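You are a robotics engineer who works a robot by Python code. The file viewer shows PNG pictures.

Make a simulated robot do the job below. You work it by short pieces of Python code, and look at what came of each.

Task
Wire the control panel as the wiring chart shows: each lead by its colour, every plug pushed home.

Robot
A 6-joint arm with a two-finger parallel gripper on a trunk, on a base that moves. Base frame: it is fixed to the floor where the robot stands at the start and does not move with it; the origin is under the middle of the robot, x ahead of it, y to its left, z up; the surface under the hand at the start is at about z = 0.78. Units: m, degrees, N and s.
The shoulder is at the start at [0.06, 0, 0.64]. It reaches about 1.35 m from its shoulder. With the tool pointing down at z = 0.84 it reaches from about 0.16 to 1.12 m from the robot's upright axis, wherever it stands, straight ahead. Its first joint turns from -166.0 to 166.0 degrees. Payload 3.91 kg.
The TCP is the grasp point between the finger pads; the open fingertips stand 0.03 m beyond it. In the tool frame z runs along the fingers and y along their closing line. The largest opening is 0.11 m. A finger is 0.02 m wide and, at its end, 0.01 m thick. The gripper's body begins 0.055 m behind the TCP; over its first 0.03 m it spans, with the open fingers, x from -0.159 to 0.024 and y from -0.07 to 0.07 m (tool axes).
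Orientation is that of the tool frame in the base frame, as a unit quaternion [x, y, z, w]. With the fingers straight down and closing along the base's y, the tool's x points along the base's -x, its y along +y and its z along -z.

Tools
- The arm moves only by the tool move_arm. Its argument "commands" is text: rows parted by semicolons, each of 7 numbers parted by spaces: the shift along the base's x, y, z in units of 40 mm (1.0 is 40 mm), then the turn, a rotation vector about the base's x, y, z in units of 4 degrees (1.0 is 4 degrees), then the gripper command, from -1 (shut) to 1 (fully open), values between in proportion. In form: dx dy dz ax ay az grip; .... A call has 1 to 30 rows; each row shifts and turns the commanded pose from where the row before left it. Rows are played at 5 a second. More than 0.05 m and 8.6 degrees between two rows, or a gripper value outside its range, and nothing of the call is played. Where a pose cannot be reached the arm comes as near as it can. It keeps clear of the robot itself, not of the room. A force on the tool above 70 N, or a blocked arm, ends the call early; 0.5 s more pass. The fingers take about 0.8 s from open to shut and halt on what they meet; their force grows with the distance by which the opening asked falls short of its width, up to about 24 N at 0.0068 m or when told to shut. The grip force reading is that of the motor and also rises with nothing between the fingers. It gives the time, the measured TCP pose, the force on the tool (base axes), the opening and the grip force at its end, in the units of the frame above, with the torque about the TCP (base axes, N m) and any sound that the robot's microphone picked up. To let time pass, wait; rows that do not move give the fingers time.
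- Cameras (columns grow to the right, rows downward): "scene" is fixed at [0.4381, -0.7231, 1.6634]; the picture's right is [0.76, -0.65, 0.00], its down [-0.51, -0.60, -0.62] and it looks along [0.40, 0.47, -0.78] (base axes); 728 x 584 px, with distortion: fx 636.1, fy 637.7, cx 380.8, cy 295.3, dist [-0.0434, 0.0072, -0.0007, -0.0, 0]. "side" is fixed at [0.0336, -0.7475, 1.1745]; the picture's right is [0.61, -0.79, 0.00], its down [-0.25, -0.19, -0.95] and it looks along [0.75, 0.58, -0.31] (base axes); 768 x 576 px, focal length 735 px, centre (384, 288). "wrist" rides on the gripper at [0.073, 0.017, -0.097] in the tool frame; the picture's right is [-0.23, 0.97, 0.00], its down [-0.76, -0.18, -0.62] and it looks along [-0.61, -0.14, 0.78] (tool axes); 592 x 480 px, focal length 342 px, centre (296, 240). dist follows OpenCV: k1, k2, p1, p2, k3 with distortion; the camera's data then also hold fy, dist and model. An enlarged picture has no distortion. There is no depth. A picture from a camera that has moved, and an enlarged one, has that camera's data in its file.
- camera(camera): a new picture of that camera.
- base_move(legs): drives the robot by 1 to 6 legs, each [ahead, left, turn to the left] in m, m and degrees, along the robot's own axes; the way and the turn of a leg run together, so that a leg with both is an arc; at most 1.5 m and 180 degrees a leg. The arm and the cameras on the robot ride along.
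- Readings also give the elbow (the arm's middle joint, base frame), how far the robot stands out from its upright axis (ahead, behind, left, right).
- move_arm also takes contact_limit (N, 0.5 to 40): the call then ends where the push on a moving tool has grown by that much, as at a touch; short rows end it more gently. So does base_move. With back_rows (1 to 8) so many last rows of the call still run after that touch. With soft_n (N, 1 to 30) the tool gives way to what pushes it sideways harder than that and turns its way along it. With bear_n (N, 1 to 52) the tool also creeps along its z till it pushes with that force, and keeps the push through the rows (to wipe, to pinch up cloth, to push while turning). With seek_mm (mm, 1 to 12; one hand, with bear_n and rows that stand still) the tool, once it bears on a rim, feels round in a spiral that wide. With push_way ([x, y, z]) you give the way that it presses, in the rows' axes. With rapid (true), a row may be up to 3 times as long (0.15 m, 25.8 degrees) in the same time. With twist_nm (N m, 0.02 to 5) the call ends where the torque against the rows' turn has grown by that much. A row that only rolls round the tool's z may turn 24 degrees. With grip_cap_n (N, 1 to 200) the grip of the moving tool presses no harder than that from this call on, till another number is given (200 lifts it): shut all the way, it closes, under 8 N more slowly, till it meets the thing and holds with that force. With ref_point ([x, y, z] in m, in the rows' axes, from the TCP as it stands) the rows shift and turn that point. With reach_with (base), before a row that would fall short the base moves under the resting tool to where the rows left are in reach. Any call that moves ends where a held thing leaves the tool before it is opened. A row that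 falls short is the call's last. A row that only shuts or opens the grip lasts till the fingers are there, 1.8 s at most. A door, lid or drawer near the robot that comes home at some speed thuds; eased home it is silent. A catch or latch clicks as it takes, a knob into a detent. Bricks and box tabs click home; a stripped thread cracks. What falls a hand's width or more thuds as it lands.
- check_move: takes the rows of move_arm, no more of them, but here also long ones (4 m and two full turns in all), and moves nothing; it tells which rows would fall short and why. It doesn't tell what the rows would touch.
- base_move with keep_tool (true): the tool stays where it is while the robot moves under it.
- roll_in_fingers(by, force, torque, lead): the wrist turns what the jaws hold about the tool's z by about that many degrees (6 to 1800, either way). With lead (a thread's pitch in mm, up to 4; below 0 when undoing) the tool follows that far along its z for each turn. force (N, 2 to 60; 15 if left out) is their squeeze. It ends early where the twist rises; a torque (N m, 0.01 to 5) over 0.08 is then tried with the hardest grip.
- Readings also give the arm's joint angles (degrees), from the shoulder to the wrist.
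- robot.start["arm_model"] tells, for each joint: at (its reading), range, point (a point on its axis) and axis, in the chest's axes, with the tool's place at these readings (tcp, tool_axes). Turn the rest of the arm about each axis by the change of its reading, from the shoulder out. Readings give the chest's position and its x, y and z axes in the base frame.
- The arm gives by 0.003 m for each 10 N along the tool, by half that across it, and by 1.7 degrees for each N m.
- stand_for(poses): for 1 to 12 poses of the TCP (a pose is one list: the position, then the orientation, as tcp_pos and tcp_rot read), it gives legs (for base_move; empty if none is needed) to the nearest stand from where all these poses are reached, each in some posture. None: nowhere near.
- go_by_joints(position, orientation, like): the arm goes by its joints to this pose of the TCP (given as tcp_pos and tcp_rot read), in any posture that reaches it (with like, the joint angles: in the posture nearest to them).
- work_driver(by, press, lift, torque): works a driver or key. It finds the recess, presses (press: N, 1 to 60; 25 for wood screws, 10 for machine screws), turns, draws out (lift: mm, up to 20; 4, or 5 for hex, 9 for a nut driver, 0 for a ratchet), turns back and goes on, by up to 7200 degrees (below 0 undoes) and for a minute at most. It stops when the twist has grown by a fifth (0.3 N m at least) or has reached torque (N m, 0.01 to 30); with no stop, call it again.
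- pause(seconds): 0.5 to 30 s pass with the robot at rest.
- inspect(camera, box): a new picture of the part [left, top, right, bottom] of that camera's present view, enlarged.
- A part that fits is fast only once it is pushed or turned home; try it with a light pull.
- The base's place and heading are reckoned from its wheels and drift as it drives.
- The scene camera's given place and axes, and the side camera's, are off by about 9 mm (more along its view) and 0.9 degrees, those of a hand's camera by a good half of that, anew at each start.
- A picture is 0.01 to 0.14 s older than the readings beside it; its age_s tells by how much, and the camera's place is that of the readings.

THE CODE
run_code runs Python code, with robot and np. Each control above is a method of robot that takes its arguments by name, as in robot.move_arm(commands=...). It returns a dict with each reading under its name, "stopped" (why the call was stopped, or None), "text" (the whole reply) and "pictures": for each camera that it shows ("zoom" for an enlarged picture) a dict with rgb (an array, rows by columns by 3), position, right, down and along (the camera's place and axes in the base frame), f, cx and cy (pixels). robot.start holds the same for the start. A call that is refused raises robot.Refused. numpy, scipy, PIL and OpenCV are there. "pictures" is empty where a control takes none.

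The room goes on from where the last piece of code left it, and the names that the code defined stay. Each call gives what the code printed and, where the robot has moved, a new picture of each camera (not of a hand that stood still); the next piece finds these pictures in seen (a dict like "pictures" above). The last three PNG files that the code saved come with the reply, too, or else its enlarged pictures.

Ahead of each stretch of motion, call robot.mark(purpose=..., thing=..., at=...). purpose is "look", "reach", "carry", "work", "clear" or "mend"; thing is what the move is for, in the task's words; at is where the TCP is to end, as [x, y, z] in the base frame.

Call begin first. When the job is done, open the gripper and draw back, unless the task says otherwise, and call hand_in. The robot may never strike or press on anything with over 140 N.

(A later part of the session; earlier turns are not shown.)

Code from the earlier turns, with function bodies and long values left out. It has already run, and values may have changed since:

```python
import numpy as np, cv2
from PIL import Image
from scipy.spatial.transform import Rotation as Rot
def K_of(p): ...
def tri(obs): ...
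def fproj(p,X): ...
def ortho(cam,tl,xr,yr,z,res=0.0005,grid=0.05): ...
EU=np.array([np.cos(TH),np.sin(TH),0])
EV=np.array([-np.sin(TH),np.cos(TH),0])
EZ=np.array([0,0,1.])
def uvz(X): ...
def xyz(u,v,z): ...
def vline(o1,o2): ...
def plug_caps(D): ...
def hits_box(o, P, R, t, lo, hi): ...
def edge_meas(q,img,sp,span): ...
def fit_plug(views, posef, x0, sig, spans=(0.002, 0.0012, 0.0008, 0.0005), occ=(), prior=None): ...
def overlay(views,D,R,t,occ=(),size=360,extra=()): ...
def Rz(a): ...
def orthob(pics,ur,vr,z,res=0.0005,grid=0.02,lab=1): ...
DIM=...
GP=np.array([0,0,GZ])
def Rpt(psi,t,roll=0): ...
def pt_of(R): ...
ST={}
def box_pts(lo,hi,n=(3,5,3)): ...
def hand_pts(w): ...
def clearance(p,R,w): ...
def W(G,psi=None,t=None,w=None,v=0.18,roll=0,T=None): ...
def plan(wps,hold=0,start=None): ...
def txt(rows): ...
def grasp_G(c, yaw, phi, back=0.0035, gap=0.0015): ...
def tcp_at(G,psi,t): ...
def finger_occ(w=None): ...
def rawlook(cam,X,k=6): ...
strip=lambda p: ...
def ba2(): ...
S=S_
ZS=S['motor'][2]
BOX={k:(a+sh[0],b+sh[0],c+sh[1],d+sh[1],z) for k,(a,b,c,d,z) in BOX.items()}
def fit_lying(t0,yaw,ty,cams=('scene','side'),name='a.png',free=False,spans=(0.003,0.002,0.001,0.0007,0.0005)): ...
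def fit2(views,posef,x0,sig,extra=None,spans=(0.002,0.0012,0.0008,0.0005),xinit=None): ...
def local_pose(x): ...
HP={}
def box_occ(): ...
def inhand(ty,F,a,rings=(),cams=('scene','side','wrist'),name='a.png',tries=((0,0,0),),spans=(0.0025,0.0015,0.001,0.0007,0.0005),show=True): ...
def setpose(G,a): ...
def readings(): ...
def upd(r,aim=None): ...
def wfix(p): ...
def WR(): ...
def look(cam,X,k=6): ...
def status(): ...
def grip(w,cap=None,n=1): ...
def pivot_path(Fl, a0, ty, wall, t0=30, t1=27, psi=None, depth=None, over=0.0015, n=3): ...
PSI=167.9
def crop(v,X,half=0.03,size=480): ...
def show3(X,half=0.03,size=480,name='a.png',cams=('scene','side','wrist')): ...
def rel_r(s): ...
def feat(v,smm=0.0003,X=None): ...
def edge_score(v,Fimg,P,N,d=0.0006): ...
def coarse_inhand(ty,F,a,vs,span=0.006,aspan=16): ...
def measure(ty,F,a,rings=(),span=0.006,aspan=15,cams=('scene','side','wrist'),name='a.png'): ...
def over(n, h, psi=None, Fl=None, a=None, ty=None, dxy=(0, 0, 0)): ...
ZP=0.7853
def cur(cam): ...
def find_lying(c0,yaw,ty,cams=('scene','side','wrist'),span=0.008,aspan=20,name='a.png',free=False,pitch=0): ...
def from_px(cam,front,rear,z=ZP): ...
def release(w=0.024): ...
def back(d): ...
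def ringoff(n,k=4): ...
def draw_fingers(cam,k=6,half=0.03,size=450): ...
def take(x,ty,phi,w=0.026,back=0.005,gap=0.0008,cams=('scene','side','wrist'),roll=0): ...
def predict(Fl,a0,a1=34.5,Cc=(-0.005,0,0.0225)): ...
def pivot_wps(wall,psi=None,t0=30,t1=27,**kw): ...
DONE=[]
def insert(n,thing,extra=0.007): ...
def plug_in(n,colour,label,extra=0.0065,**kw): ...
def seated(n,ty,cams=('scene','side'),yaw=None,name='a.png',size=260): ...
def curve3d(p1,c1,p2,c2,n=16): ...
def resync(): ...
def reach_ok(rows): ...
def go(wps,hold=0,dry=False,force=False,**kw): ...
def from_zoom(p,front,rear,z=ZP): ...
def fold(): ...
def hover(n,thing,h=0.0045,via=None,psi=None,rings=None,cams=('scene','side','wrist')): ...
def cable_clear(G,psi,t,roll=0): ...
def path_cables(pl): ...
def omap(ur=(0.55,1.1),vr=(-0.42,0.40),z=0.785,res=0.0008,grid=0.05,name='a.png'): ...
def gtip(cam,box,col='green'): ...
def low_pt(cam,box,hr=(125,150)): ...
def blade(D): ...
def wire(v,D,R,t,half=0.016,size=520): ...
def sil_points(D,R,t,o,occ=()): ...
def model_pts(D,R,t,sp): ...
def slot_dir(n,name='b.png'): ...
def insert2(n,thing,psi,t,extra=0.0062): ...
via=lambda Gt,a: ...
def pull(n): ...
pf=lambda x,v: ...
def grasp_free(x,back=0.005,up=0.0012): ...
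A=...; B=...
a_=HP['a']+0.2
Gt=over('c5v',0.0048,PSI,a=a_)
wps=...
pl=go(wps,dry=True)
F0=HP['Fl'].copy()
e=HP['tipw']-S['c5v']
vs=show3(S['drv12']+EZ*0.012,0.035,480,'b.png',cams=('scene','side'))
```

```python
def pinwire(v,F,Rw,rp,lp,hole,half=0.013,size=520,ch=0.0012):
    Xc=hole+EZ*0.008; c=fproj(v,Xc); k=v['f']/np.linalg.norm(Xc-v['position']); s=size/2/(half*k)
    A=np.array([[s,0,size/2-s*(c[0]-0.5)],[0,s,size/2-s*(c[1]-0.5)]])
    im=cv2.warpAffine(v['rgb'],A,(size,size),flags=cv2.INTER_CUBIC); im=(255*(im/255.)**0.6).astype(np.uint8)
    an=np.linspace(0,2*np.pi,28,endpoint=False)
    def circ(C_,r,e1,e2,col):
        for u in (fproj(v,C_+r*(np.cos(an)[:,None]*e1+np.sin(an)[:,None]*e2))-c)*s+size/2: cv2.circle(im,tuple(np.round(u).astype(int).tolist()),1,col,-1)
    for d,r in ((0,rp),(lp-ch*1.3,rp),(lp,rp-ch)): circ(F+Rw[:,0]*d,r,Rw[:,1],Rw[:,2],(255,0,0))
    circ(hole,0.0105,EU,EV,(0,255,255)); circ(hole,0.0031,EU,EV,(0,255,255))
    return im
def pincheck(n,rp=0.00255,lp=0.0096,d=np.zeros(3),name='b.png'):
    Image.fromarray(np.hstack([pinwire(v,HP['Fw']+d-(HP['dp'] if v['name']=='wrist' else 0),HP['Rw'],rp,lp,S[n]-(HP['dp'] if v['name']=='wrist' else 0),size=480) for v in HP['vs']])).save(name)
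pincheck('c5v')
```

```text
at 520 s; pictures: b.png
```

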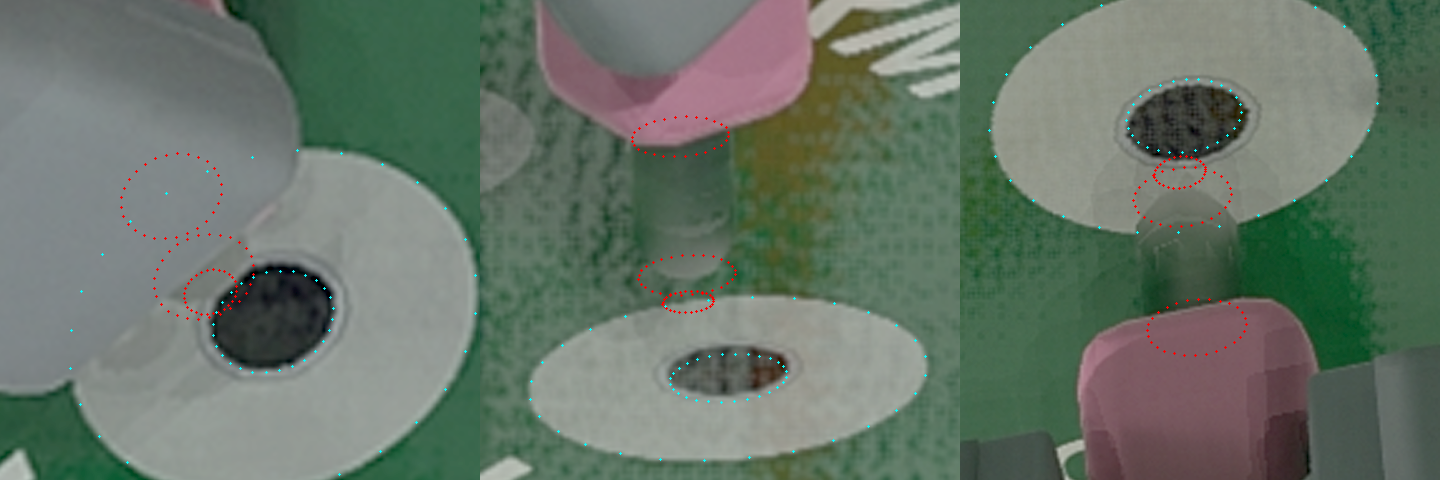

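```python
HP['tipw']=HP['tipw']+EV*0.0001
r=insert('c5v','pink plug into CONTROLLER 5 V',0.0068); print(DONE)
```

```text
t 522.1 G [ 0.6026 -0.0259  0.8249] [167.9  29.8   0. ] | read-cmd [-0.5 -0.8  6.7] [ 0.8 -0.9  7. ] [ 0.3  0.2 -0.4] | F [-2.7 -0.1 15.2] w 0.011 gf 24.2 
    heard: snap
t 523.4 G [ 0.6026 -0.0259  0.833 ] [167.9  29.8   0. ] | read-cmd [ 0.1 -1.  -2.1] [ 1.4 -2.3 -2.2] [ 0.3 -0.6 -0.5] | F [-3.5  0.1 -4.7] w 0.011 gf 24.7 
HOLDS c5v
['drvout', 'motor', 'cspeed', 'drvspeed', 'base', 'cbase', 'arm', 'carm', 'grip', 'cgrip', 'lamp', 'clamp', 'camera', 'ccam', 'csense', 'sensor', 'c5v']
at 523 s; pictures: scene, wrist, side, b.png
```

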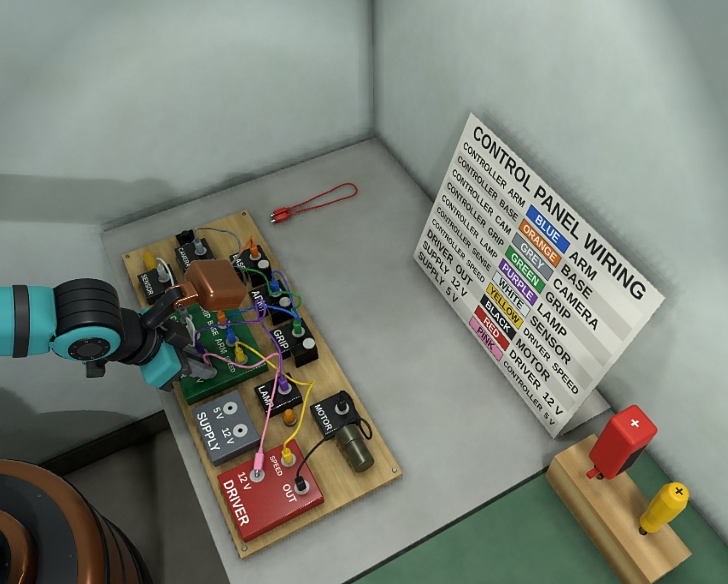

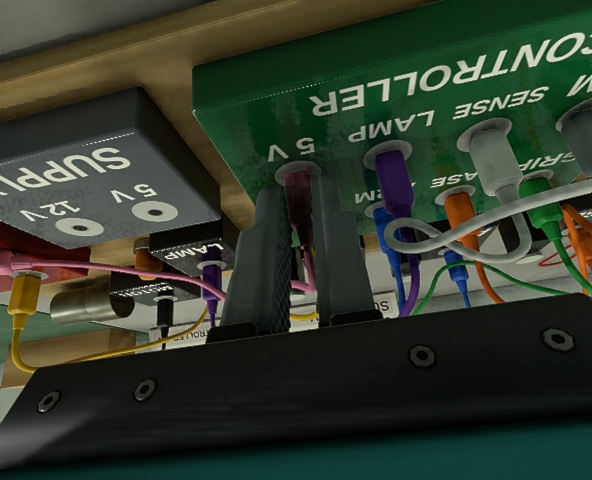

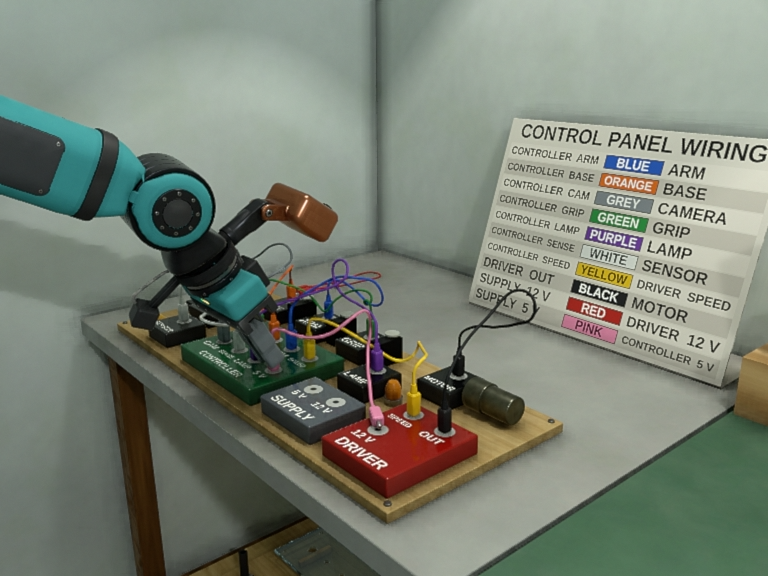

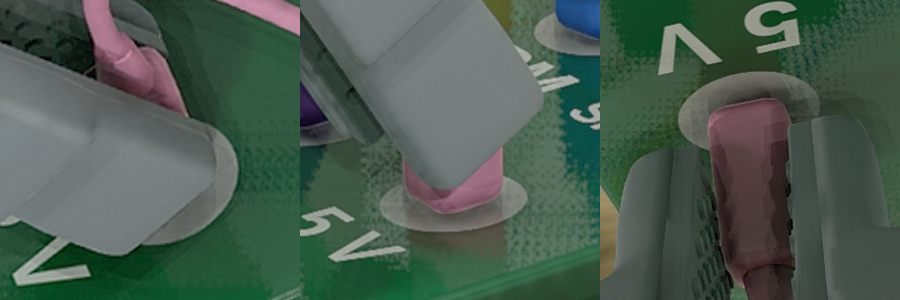

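```python
DIM['thick'].update(rp=0.0026,lp=0.0090)
def fit_free(c0,yaw,ty,cams=('scene','side'),pitches=(0,15),rolls=(-30,0,30),name='a.png'):
    vs=[]
    for c in cams:
        v=look(c,c0,6 if c!='wrist' else 4); v['name']=c; vs.append(v)
    occ=finger_occ()
    pf=lambda x,v:(DIM[ty],Rz(x[3])@Rot.from_euler('xy',[x[5],x[4]],degrees=True).as_matrix(),x[:3],occ)
    best=None
    for pi in pitches:
        for ro in rolls:
            y,info=fit2(vs,pf,np.r_[c0,yaw,pi,ro],[.003,.003,.003,8,10,15],spans=(0.002,0.0012,0.0007,0.0005,0.0004))
            if best is None or info['inl']>best[1]['inl']: best=(y,info)
    y,info=best; y[5]=(y[5]+45)%90-45; print('plug',uvz(y[:3]),np.round(y[3:],1),info['per'])
    if name: Image.fromarray(np.hstack([overlay([v],*pf(y,v)[:3],occ=occ,size=340) for v in vs])).save(name)
    return y
c0=tri([(cur('scene'),(259.5,461)),(cur('side'),(376,412))])[0]; _,yaw=from_px('scene',(257,472),(261,452),z=c0[2]); print(uvz(c0),yaw)
x0=fit_free(c0,yaw,'thick')
```

```text
[ 0.6183 -0.2044  0.8238] 225.08096144830938
plug [ 0.6175 -0.2043  0.8192] [227.6   1.   -0.3] {'scene': '69/70', 'side': '58/60'}
at 523 s; pictures: a.png
```

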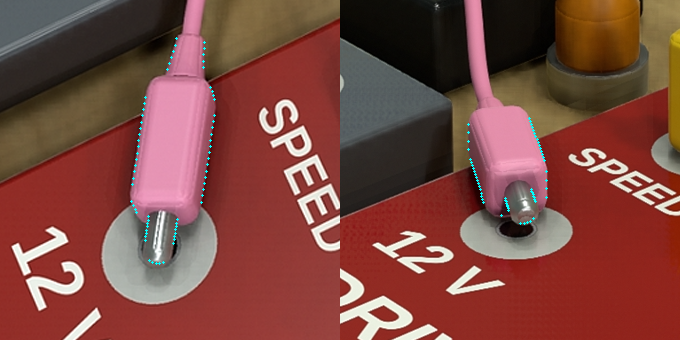

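```python
Gk=grasp_G(x0[:3],x0[3],3,back=0.005,gap=0.0012); R=Rpt(x0[3],-3); print(clearance(Gk-R@GP,R,0.021),cable_clear(Gk,x0[3],-3))
robot.mark(purpose='clear',thing='pink plug in CONTROLLER 5 V',at=tcp_at(back(0.04),*ST['a'][:2]))
release(0.021)
wps=[W(back(0.04),v=0.08),W(xyz(0.572,-0.05,0.925),176,22,v=0.14),W(xyz(0.60,-0.18,0.92),215,3,v=0.16),W(Gk+EZ*0.035,x0[3],-3,w=0.021,v=0.12)]
pl=go(wps,dry=True); print(path_cables(pl))
robot.mark(purpose='reach',thing='pink lead, second plug',at=tcp_at(Gk,x0[3],-3))
r=go(wps,hold=1)
x=fit_free(x0[:3],x0[3],'thick',cams=('side','wrist'),pitches=(0,),rolls=(0,-25,25))
xw=find_lying(np.r_[x[:2],ZS+0.0059],x[3],'thick',cams=('wrist',),span=0.004,aspan=8,name=None)
```

```text
{'finger': (0.0015, 'drv'), 'body': (0.0782, 'can'), 'copper': (0.0614, 'sv1'), 'cam': (0.1252, 'drv'), 'wrist': (0.1624, 'led')} {'purple/copper': 6}
t 524.1 G [ 0.6026 -0.0259  0.832 ] [167.9  29.8   0. ] | read-cmd [ 0.4 -1.2  0.1] [ 1.9 -2.3  0.5] [ 0.3 -0.2 -0.4] | F [-0.2 -0.2  0.8] w 0.0208 gf 0.1 
17 rows {'finger': (0.0141, 'ctl'), 'body': (0.0832, 'sup'), 'copper': (0.0959, 'sv1'), 'cam': (0.1194, 'ctl'), 'wrist': (0.1649, 'ctl')} every row is in reach
{}
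t 528.0 G [ 0.6201 -0.2     0.855 ] [227.6  -3.    0. ] | read-cmd [ 1.2 -2.2 -0.5] [ 0.5 -2.6 -0.8] [ 0.1 -0.4 -0.3] | F [ 0.1 -0.6 -0.6] w 0.0208 gf 0.0 
plug [ 0.6172 -0.2037  0.8212] [227.8   0.4   0.3] {'side': '48/56', 'wrist': '70/70'}
plug uvz [ 0.6176 -0.2032  0.8191] yaw,pitch,roll [227.9   0.   -0. ] {'wrist': '66/70'}
at 528 s; pictures: scene, wrist, side, a.png
```

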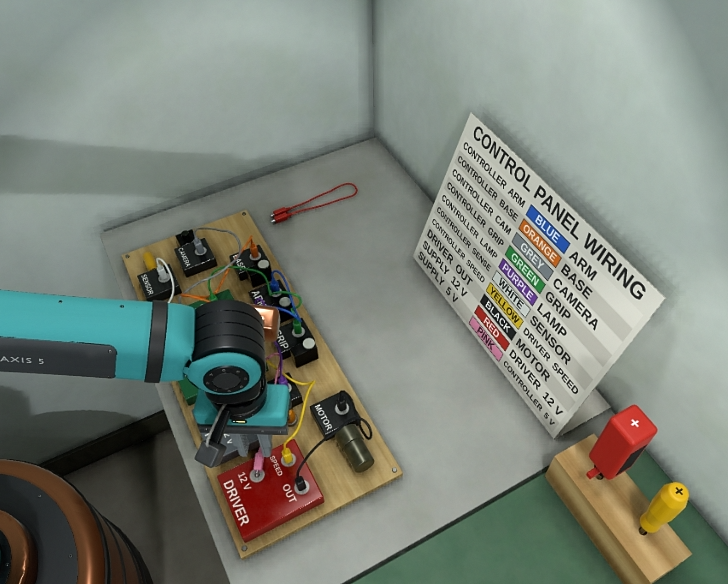

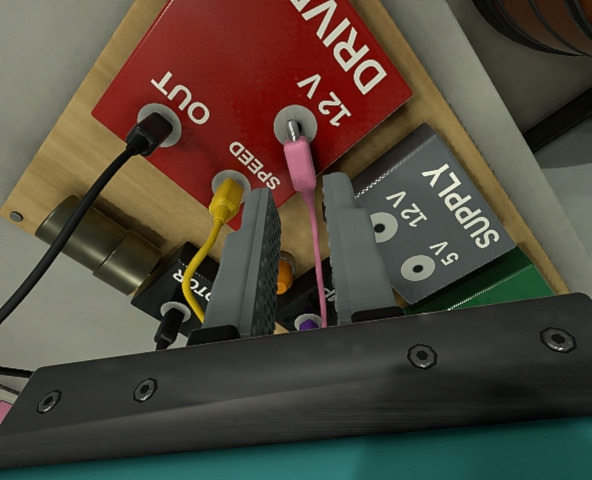

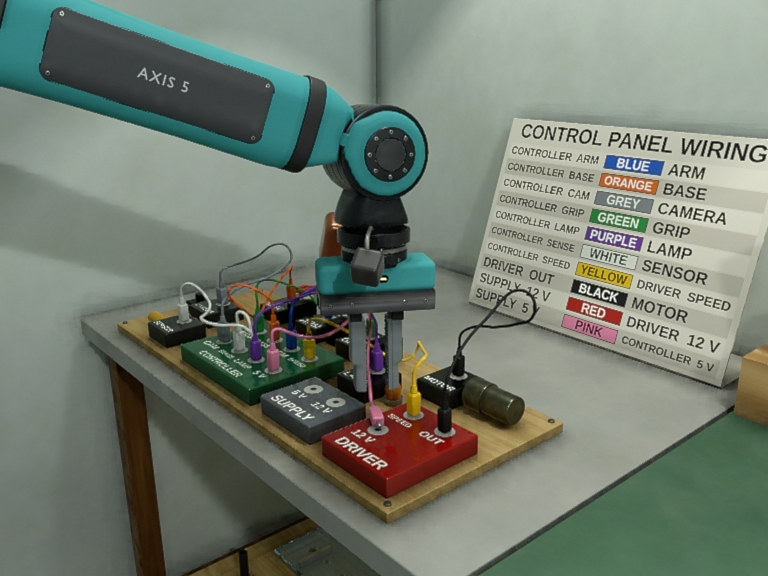

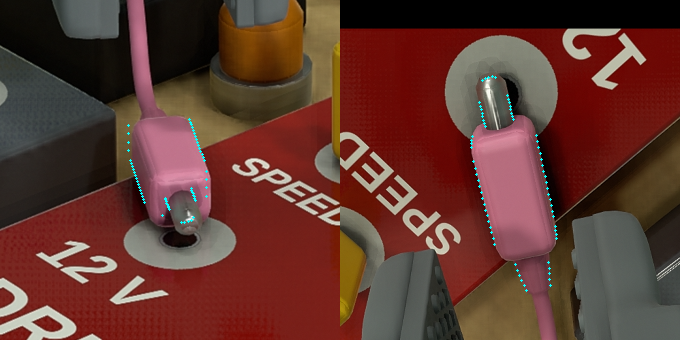

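```python
xm=(2*xw+x0)/3; xm[2]=ZS+0.0059; xm[4:]=0
take(xm,'thick',3,w=0.021,gap=0.0012,cams=('side','wrist'))
print(ST['r']['grip_width'])
wall=xyz(BOX['sup'][1],-0.0815,ZS)
for t0,dep in ((38,0.004),(41,0.004),(43,0.004)):
    pw_,pv,h=pivot_wps(wall,t0=t0,t1=27,depth=dep)
    print([ (uvz(q['G']).round(4).tolist(),round(float(q['t']),1)) for q in pw_])
    wps=[W(ST['G']+EZ*0.025,None,0,v=0.08),W(xyz(0.625,-0.14,0.885),198,20,v=0.12),W(pv[0][0]-h*0.004+EZ*0.026,PSI,t0,v=0.10)]+pw_
    pl=go(wps,dry=True); print(path_cables(pl))
```

```text
t 529.1 G [ 0.6201 -0.1993  0.8198] [227.8  -3.    0. ] | read-cmd [ 0.3 -2.9 -0.3] [-0.2 -3.7 -0.5] [-0.2 -0.3 -0.4] | F [0.3 0.6 0.6] w 0.0208 gf 0.0 
t 530.2 G [ 0.6201 -0.1993  0.8198] [227.8  -3.    0. ] | read-cmd [ 0.4 -2.1 -1.4] [-0.  -3.3 -0.8] [-0.2 -0.2 -0.6] | F [0.2 0.1 0.1] w 0.0116 gf 8.0 
  expected F [17.4  0.  26.8]
  inhand F [16.45 -0.21 27.07] a,yaw,roll [86.9  0.1 -0.6] dp [ 0.89 -0.96 -0.25] {'side': '31/32', 'wrist': '32/32'} sd [0.4  0.88] 1.56
  tip uvz [ 0.6084 -0.2225  0.8185] axis [-0.4999 -0.8661 -0.0024] finger gap mm 6.3 g 16.5
0.0116
[([0.6566, -0.0814, 0.825], 38.0), ([0.6526, -0.0814, 0.825], 38.0), ([0.6471, -0.0815, 0.8293], 34.3), ([0.6406, -0.0815, 0.8321], 30.7), ([0.6335, -0.0815, 0.8331], 27.0)]
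23 rows {'finger': (0.0064, 'lamp'), 'body': (0.0603, 'sup'), 'copper': (0.0728, 'sv1'), 'cam': (0.0642, 'sup'), 'wrist': (0.1186, 'sup')} every row is in reach
{}
[([0.6557, -0.0814, 0.8258], 41.0), ([0.6517, -0.0814, 0.8258], 41.0), ([0.6464, -0.0815, 0.8297], 36.3), ([0.6402, -0.0815, 0.8322], 31.7), ([0.6335, -0.0815, 0.8331], 27.0)]
22 rows {'finger': (0.0056, 'lamp'), 'body': (0.0575, 'sup'), 'copper': (0.0736, 'sv1'), 'cam': (0.0599, 'sup'), 'wrist': (0.1141, 'sup')} every row is in reach
{}
[([0.6552, -0.0814, 0.8264], 43.0), ([0.6512, -0.0814, 0.8264], 43.0), ([0.6459, -0.0815, 0.83], 37.7), ([0.6399, -0.0815, 0.8323], 32.3), ([0.6335, -0.0815, 0.8331], 27.0)]
22 rows {'finger': (0.0063, 'lamp'), 'body': (0.0556, 'sup'), 'copper': (0.0736, 'sv1'), 'cam': (0.0584, 'sup'), 'wrist': (0.1123, 'sup')} every row is in reach
{}
at 530 s; pictures: scene, wrist, side, a.png
```

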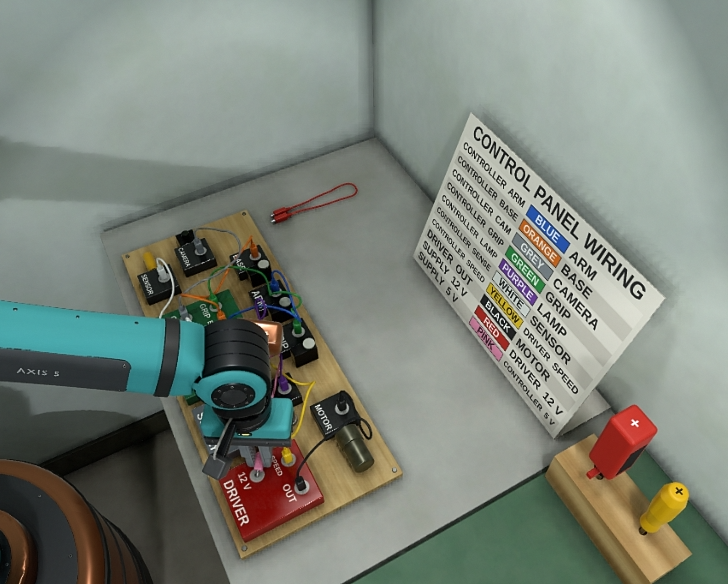

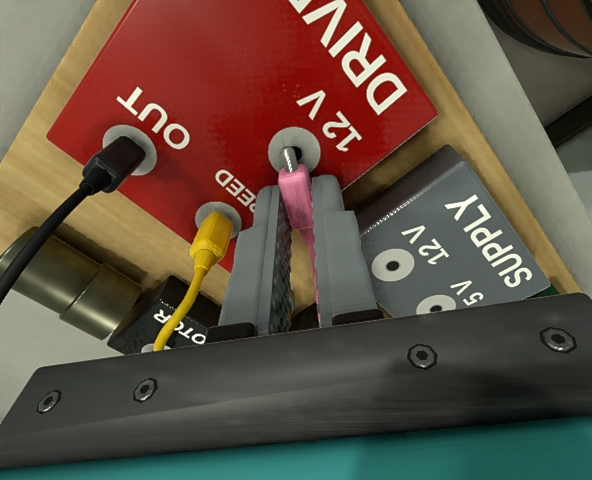

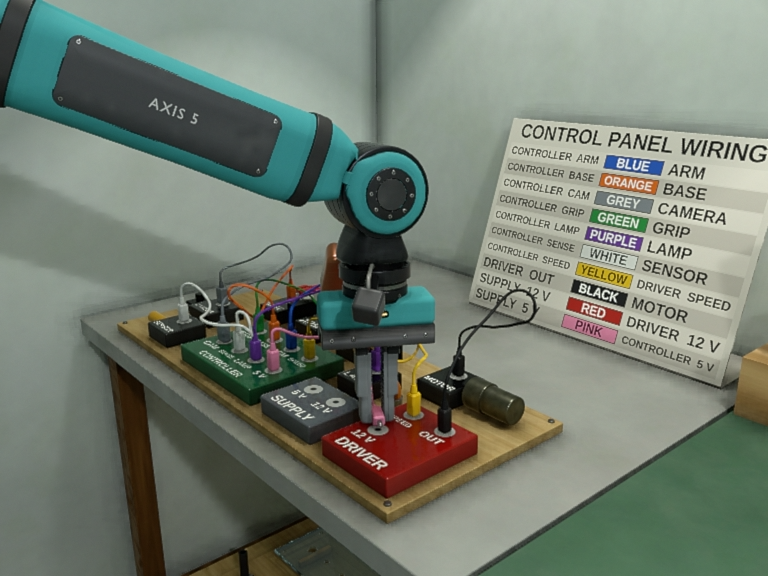

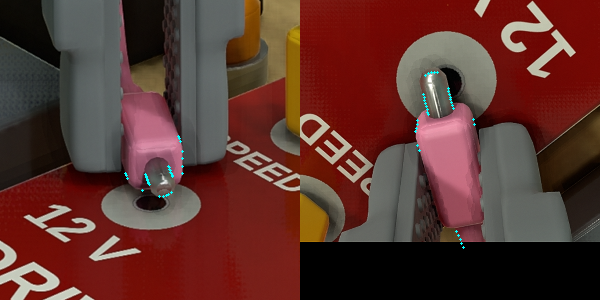

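```python
HP['dp']=np.zeros(3); t0=38
pw_,pv,h=pivot_wps(wall,t0=t0,t1=27,depth=0.0045)
wps=[W(ST['G']+EZ*0.025,None,0,v=0.08),W(xyz(0.625,-0.14,0.885),198,20,v=0.12),W(pv[0][0]-h*0.004+EZ*0.026,PSI,t0,v=0.10)]+pw_
robot.mark(purpose='carry',thing='pink plug, tipped upright at the supply edge',at=tcp_at(pw_[-1]['G'],PSI,27))
r=go(wps)
Fp,ap=predict(HP['Fl'],HP['a'],33); measure('thick',Fp,ap,['sup5'],span=0.004,aspan=10)
```

```text
t 535.3 G [ 0.6335 -0.0815  0.8326] [167.9  27.    0. ] | read-cmd [ 2.6 -2.7  0.4] [ 0.7 -3.6  1. ] [ 0.1  0.  -0.5] | F [ 1.8 -0.4 -0.9] w 0.0117 gf 8.7 
  coarse [((19.8), (3.5), (42.0), 33.0), ((18.5), (-0.0), (42.0), 23.0), ((18.3), (4.2), (42.7), 35.5)]
  ring sup5 [-0.93  1.32  0.  ] 10.57 90 True
  inhand F [ 4.8  -0.29 42.01] a,yaw,roll [35.3  0.1 -0.5] dp [ 0.34 -1.1   0.51] {'scene': '9/9', 'side': '10/13', 'wrist': '15/15'} sd [0.31 0.66] 0.42
  tip uvz [ 0.6359 -0.0829  0.807 ] axis [-0.1435  0.0007 -0.9896] finger gap mm 6.8 g 16.5
at 535 s; pictures: scene, wrist, side, a.png
```

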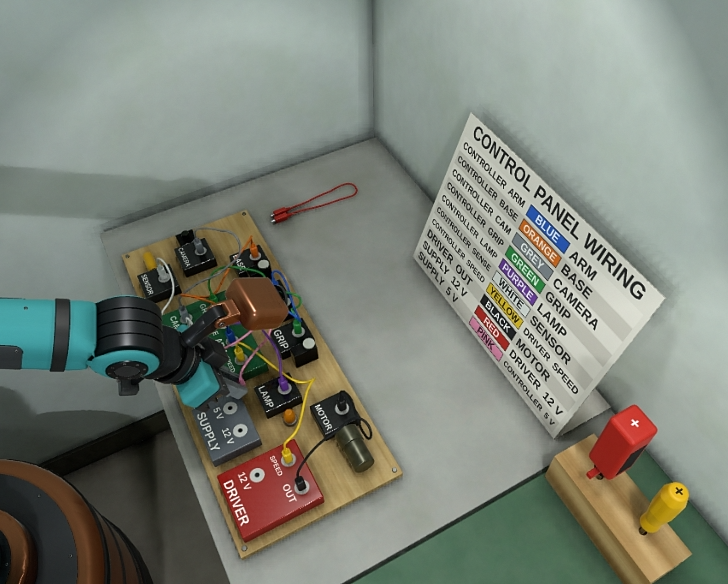

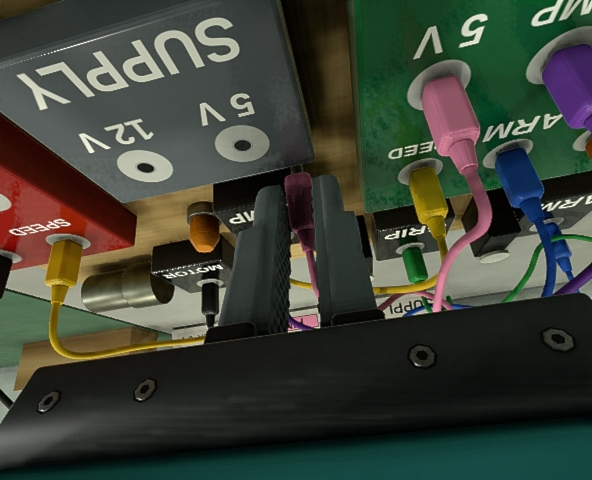

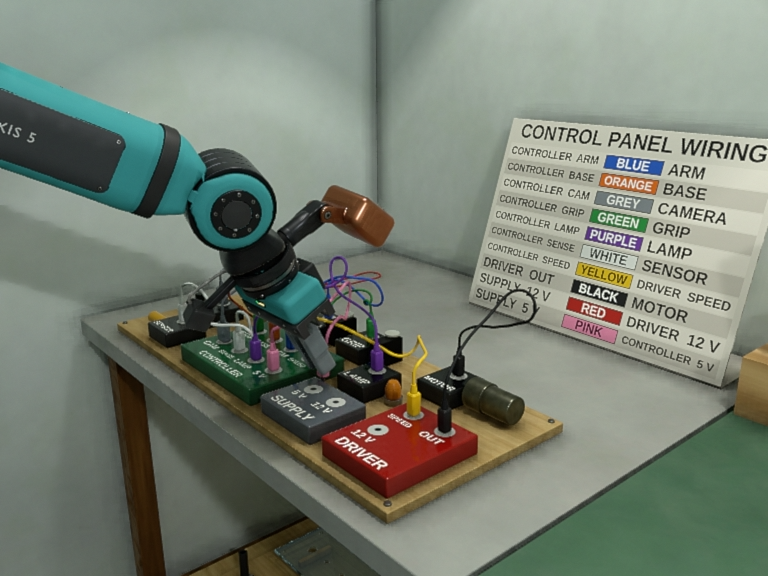

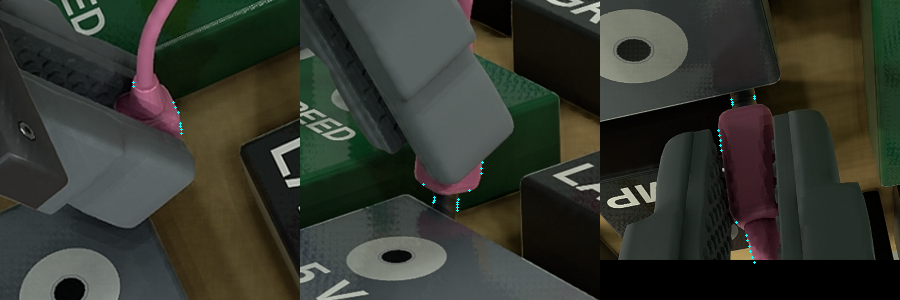

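```python
e=hover('sup5','pink plug to SUPPLY 5 V',psi=PSI)
pincheck('sup5',lp=0.0088)
```

```text
t 537.4 G [ 0.6058 -0.0999  0.8431] [167.9  36.    0. ] | read-cmd [ 0.1 -1.4 -0.1] [ 1.  -3.  -0.1] [ 0.1 -0.2 -0.4] | F [-1.1 -0.3 -0.7] w 0.0108 gf 24.3 
  ring sup5 [-0.09 -0.66  0.  ] 10.64 82 True
  inhand F [ 5.62 -0.14 42.18] a,yaw,roll [36.2  0.6  0.2] dp [ 0.11  0.61 -0.01] {'scene': '9/9', 'side': '22/24', 'wrist': '21/21'} sd [0.28 0.62] 0.28
  tip uvz [ 0.6113 -0.0993  0.8171] axis [-0.0051  0.0109 -0.9999] finger gap mm 7.2 g 17.0
tip-socket [-0.5   0.86  3.88] F moved [0.8 0.2 0.2]
at 537 s; pictures: scene, wrist, side, a.png, b.png
```

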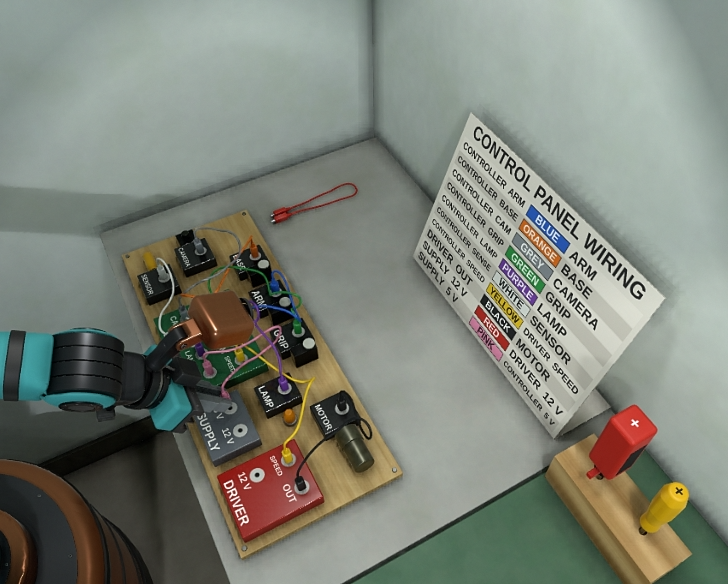

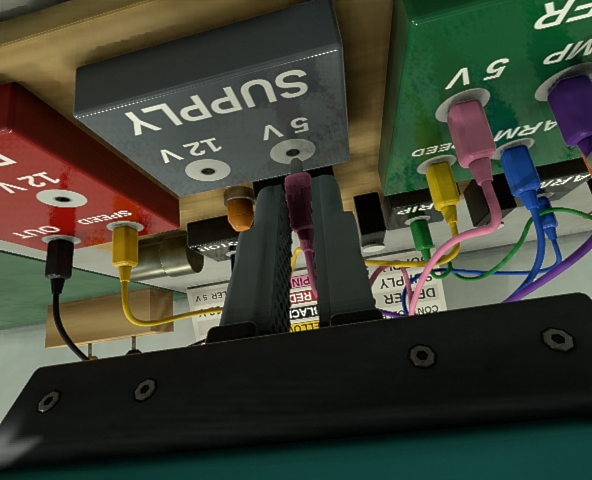

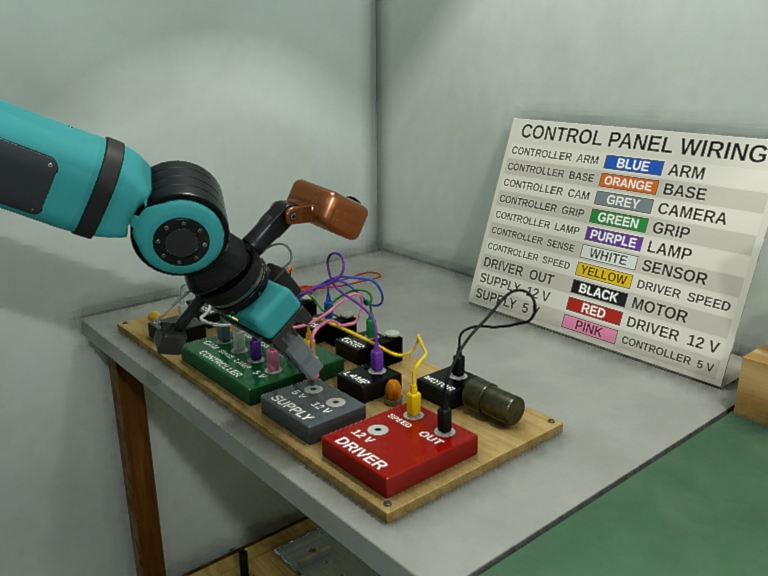

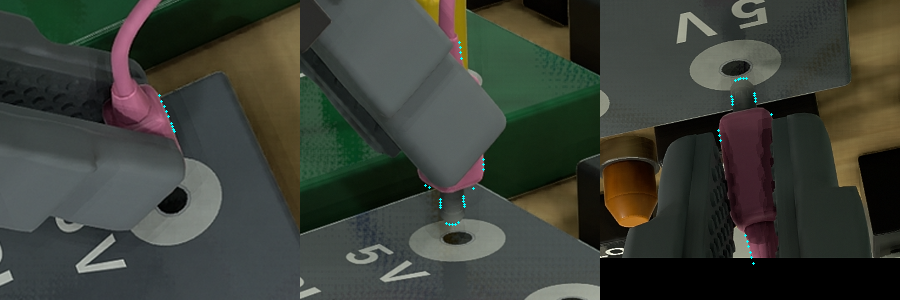

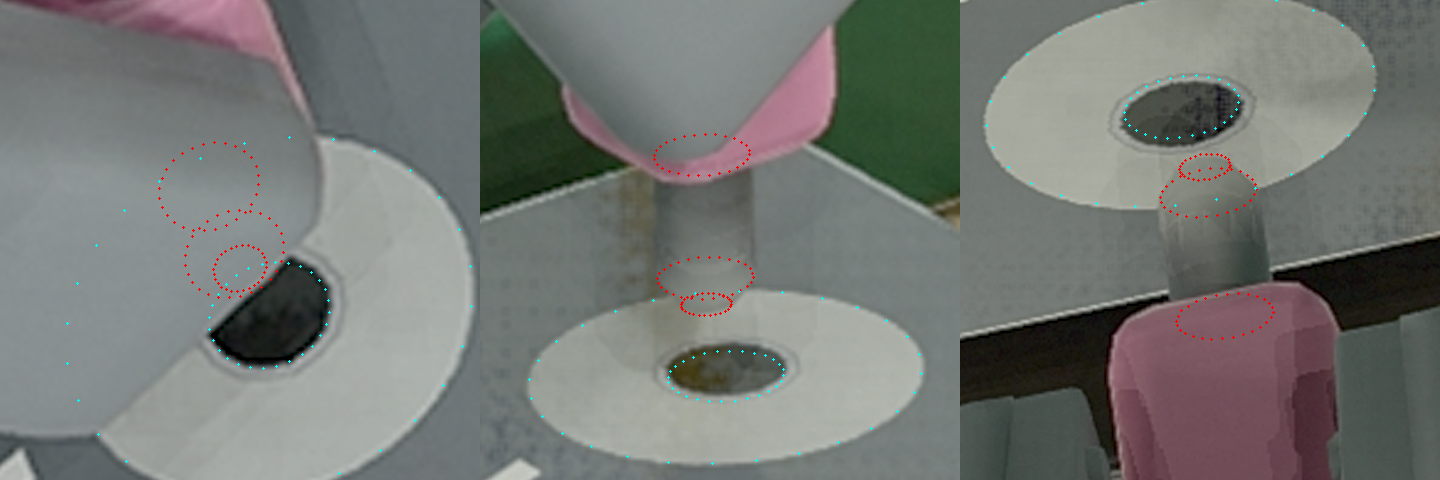

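```python
r=insert('sup5','pink plug into SUPPLY 5 V',0.0062); print(DONE)
Xr=xyz(0.852,0.272,ZP)
vs=[look('scene',Xr,6),look('side',Xr,6)]
Image.fromarray(np.hstack([crop(v,Xr,0.045,560) for v in vs])).save('a.png')
Image.fromarray(orthob([vs[0]],(0.78,0.93),(0.21,0.34),ZP,res=0.0002,grid=0.02)).save('c.png')
```

```text
t 539.7 G [ 0.6063 -0.1007  0.824 ] [167.9  36.    0. ] | read-cmd [-1.  -0.6  4.8] [ 0.3 -1.4  6. ] [ 0.1  0.6 -0.3] | F [ 1.5  1.9 14.2] w 0.0108 gf 23.8 
    heard: snap
t 540.8 G [ 0.6063 -0.1007  0.8317] [167.9  36.    0. ] | read-cmd [-0.2  0.4 -3.2] [ 0.5 -1.5 -1.6] [ 0.2 -0.3 -0.4] | F [ 1.8  2.3 -3.5] w 0.0108 gf 24.1 
HOLDS sup5
['drvout', 'motor', 'cspeed', 'drvspeed', 'base', 'cbase', 'arm', 'carm', 'grip', 'cgrip', 'lamp', 'clamp', 'camera', 'ccam', 'csense', 'sensor', 'c5v', 'sup5']
at 541 s; pictures: scene, wrist, side, b.png, a.png, c.png
```

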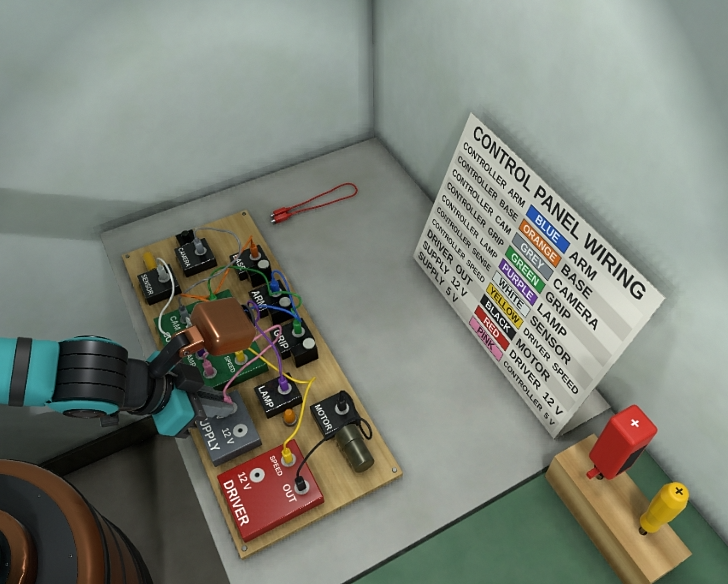

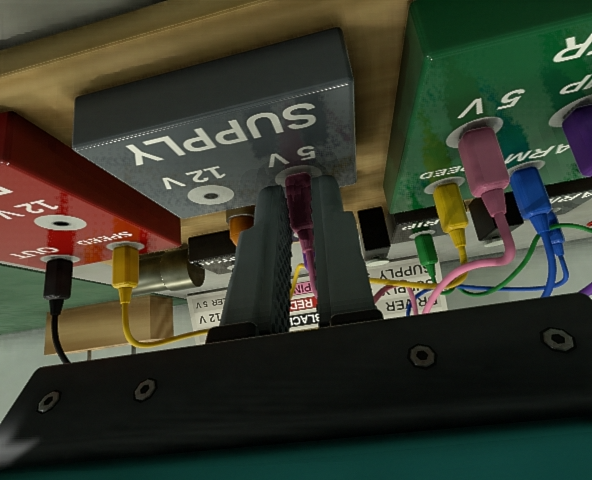

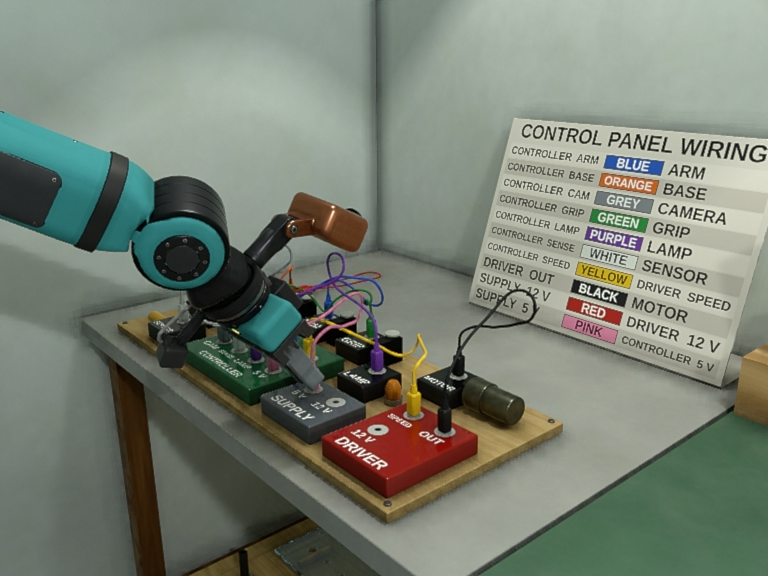

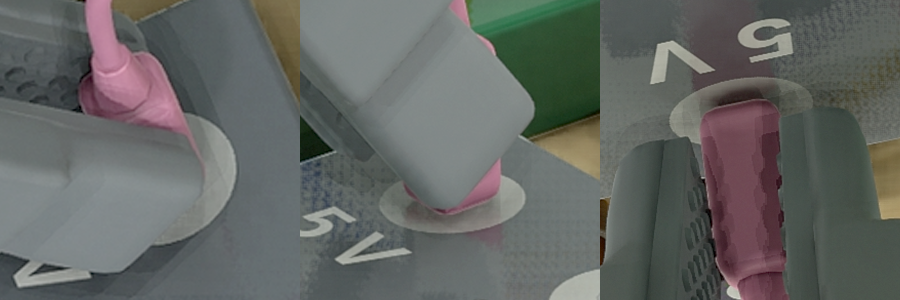

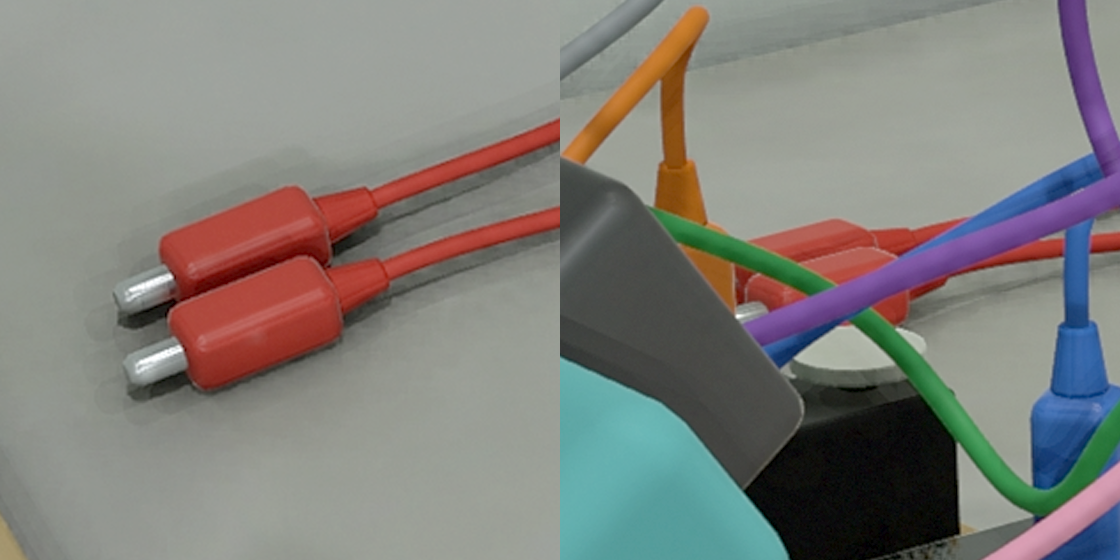

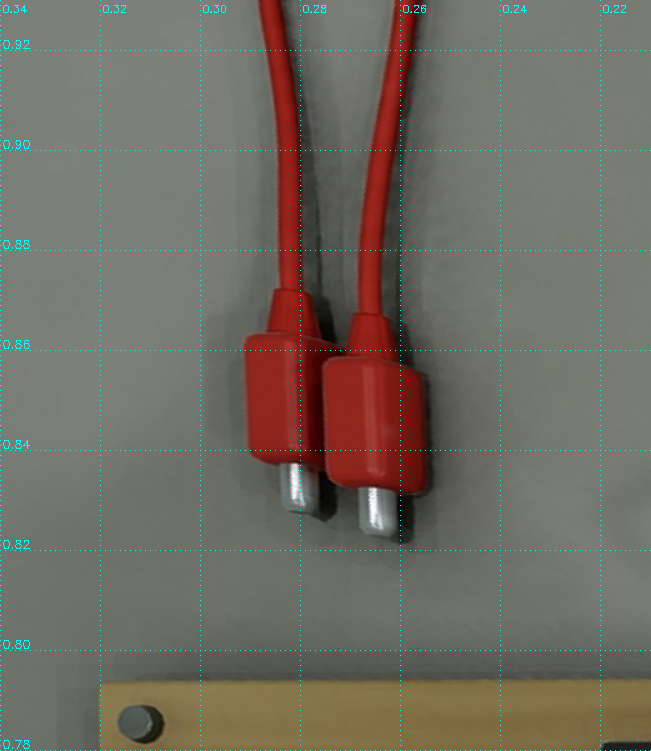

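```python
x0=find_lying(xyz(0.8447,0.265,ZP),170,'thick',cams=('scene',),span=0.003,aspan=6)
Gs=xyz(0.903,0.261,0.787)
robot.mark(purpose='clear',thing='pink plug in SUPPLY 5 V',at=tcp_at(back(0.04),*ST['a'][:2]))
release(0.021)
wps=[W(back(0.04),v=0.09),W(xyz(0.585,-0.09,0.97),PSI,25,v=0.16),W(xyz(0.75,0.10,1.0),PSI,5,w=0.012,v=0.25),W(xyz(0.895,0.25,0.91),PSI,-8,v=0.22),W(Gs+EZ*0.03,PSI,-10,w=0.012,v=0.14)]
pl=go(wps,dry=True); print(path_cables(pl))
robot.mark(purpose='reach',thing='red lead, first plug',at=tcp_at(grasp_G(x0[:3],x0[3],10,back=0.005,gap=0.001),x0[3],-10))
r=go(wps,hold=1)
x=find_lying(x0[:3],x0[3],'thick',cams=('wrist',),span=0.003,aspan=6)
pw=wfix(robot.inspect(camera='wrist',box=[150,0,450,243])['pictures']['zoom'])
Image.fromarray(orthob([pw],(0.81,0.93),(0.22,0.32),ZP-0.001,res=0.0002,grid=0.01)).save('b.png')
ps=look('scene',xyz(0.88,0.27,ZP),6)
Image.fromarray(orthob([ps],(0.81,0.93),(0.22,0.32),ZP-0.001,res=0.0002,grid=0.01)).save('c.png')
```

```text
plug uvz [0.8457 0.2653 0.7853] yaw,pitch,roll [169.8  -0.   -0. ] {'scene': '64/67'}
t 541.5 G [ 0.6063 -0.1007  0.8307] [167.9  36.    0. ] | read-cmd [ 0.3 -1.3 -0.2] [ 0.4 -1.6  0.9] [ 0.2 -0.3 -0.4] | F [-0.3 -0.7 -0.3] w 0.021 gf 0.1 
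28 rows {'finger': (0.0109, 'sup'), 'body': (0.0748, 'sup'), 'copper': (0.0671, 'back'), 'cam': (0.1107, 'sup'), 'wrist': (0.0859, 'left')} every row is in reach
{}
t 548.3 G [0.903 0.261 0.817] [167.9 -10.    0. ] | read-cmd [ 0.3 -0.3  0.8] [ 1.1 -0.7  0.7] [-0.3  0.1 -0.5] | F [-0.3  0.4 -0.4] w 0.0121 gf 0.1 
plug uvz [0.8464 0.2631 0.7853] yaw,pitch,roll [169.6   0.   -0. ] {'wrist': '59/68'}
at 548 s; pictures: scene, wrist, side, a.png, b.png, c.png
```

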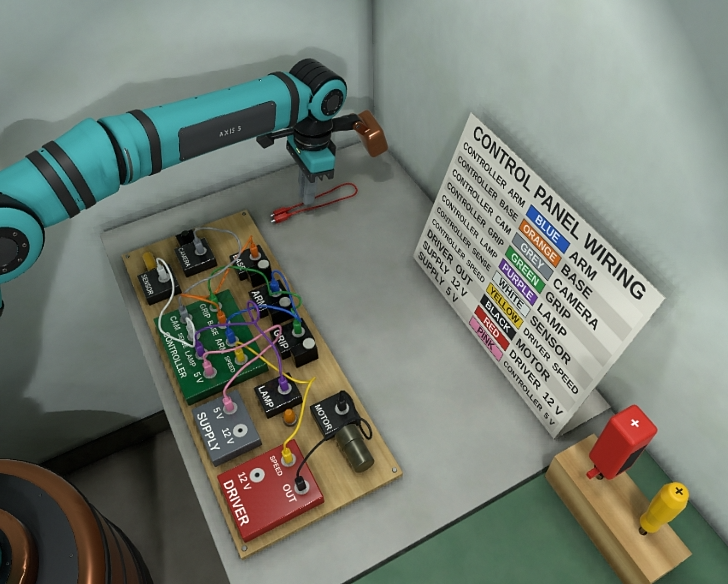

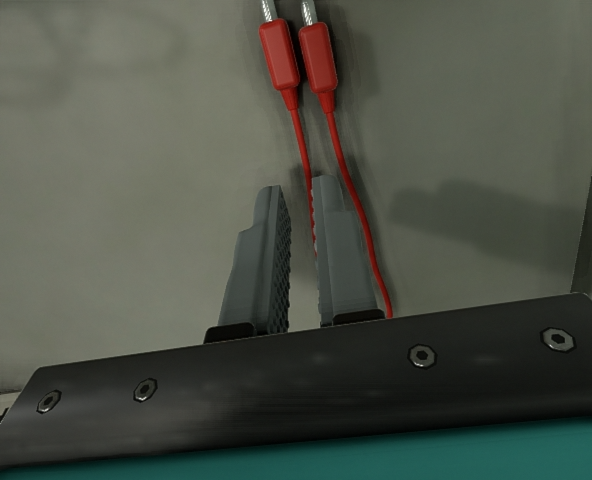

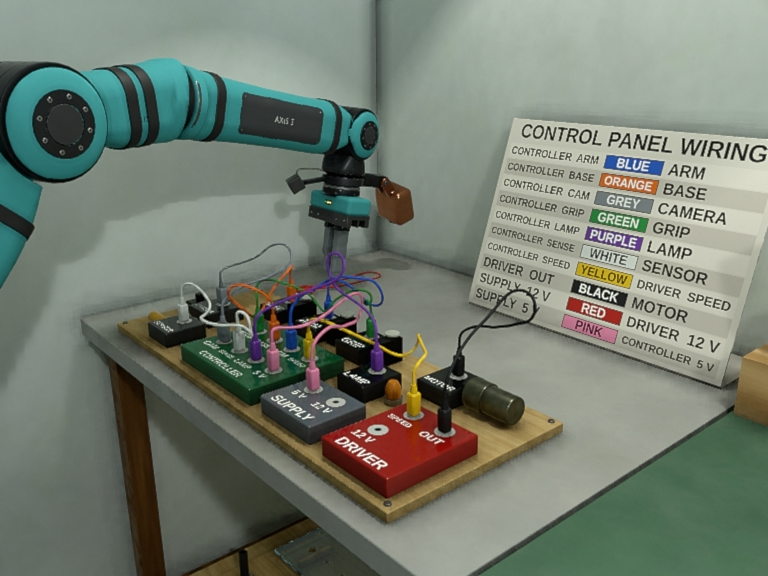

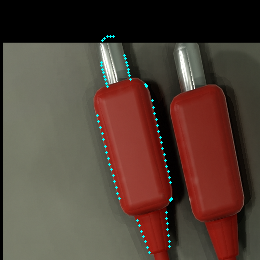

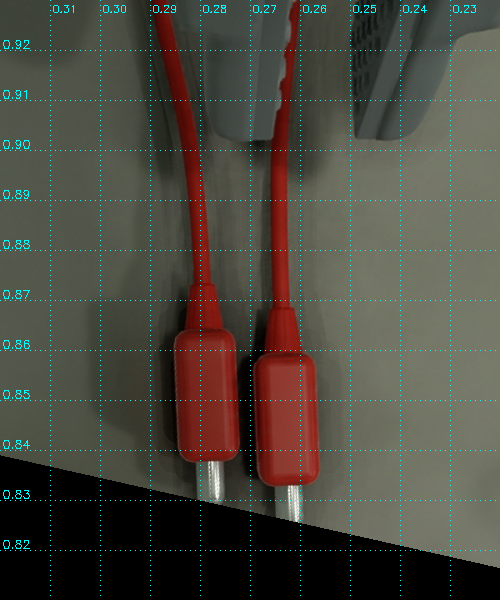

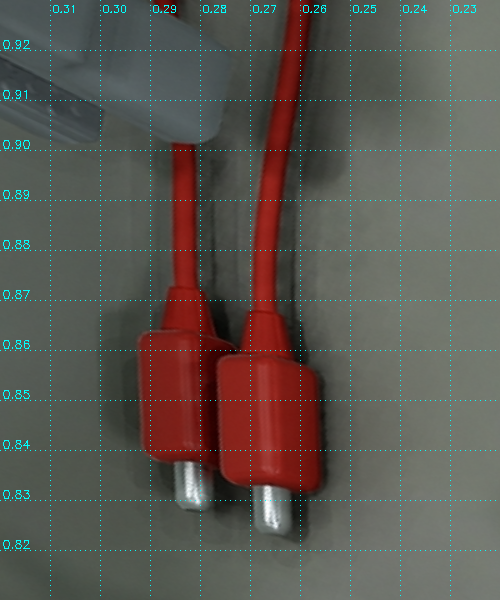

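```python
robot.mark(purpose='work',thing='red lead: part its two plugs',at=tcp_at(xyz(0.886,0.2635,0.787),PSI,-10))
r=go([W(xyz(0.907,0.2617,0.7872),PSI,-10,0.012,v=0.05)])
if abs(r['wrist_force'][2])<3:
    r=go([W(xyz(0.897,0.2635,0.7872),PSI,-10,0.03,T=0.6),W(xyz(0.887,0.264,0.7872),PSI,-10,0.06,T=0.8)],hold=2)
pw=wfix(robot.inspect(camera='wrist',box=[130,0,530,324])['pictures']['zoom'])
Image.fromarray(orthob([pw],(0.81,0.93),(0.22,0.34),ZP-0.001,res=0.0002,grid=0.01)).save('b.png')
```

```text
t 549.5 G [0.907  0.2617 0.7872] [167.9 -10.    0. ] | read-cmd [ 1.1 -1.1 -0.4] [ 0.9 -2.2  0.9] [-0.2  0.1 -0.4] | F [-1.   0.2 -0.3] w 0.0121 gf 0.1 
t 551.4 G [0.887  0.264  0.7872] [167.9 -10.    0. ] | read-cmd [ 1.5 -0.1  0.1] [ 0.1 -1.4  0.2] [-0.2 -0.1 -0.3] | F [-0.2 -0.4  0.1] w 0.0599 gf 0.1
at 551 s; pictures: scene, wrist, side, b.png
```

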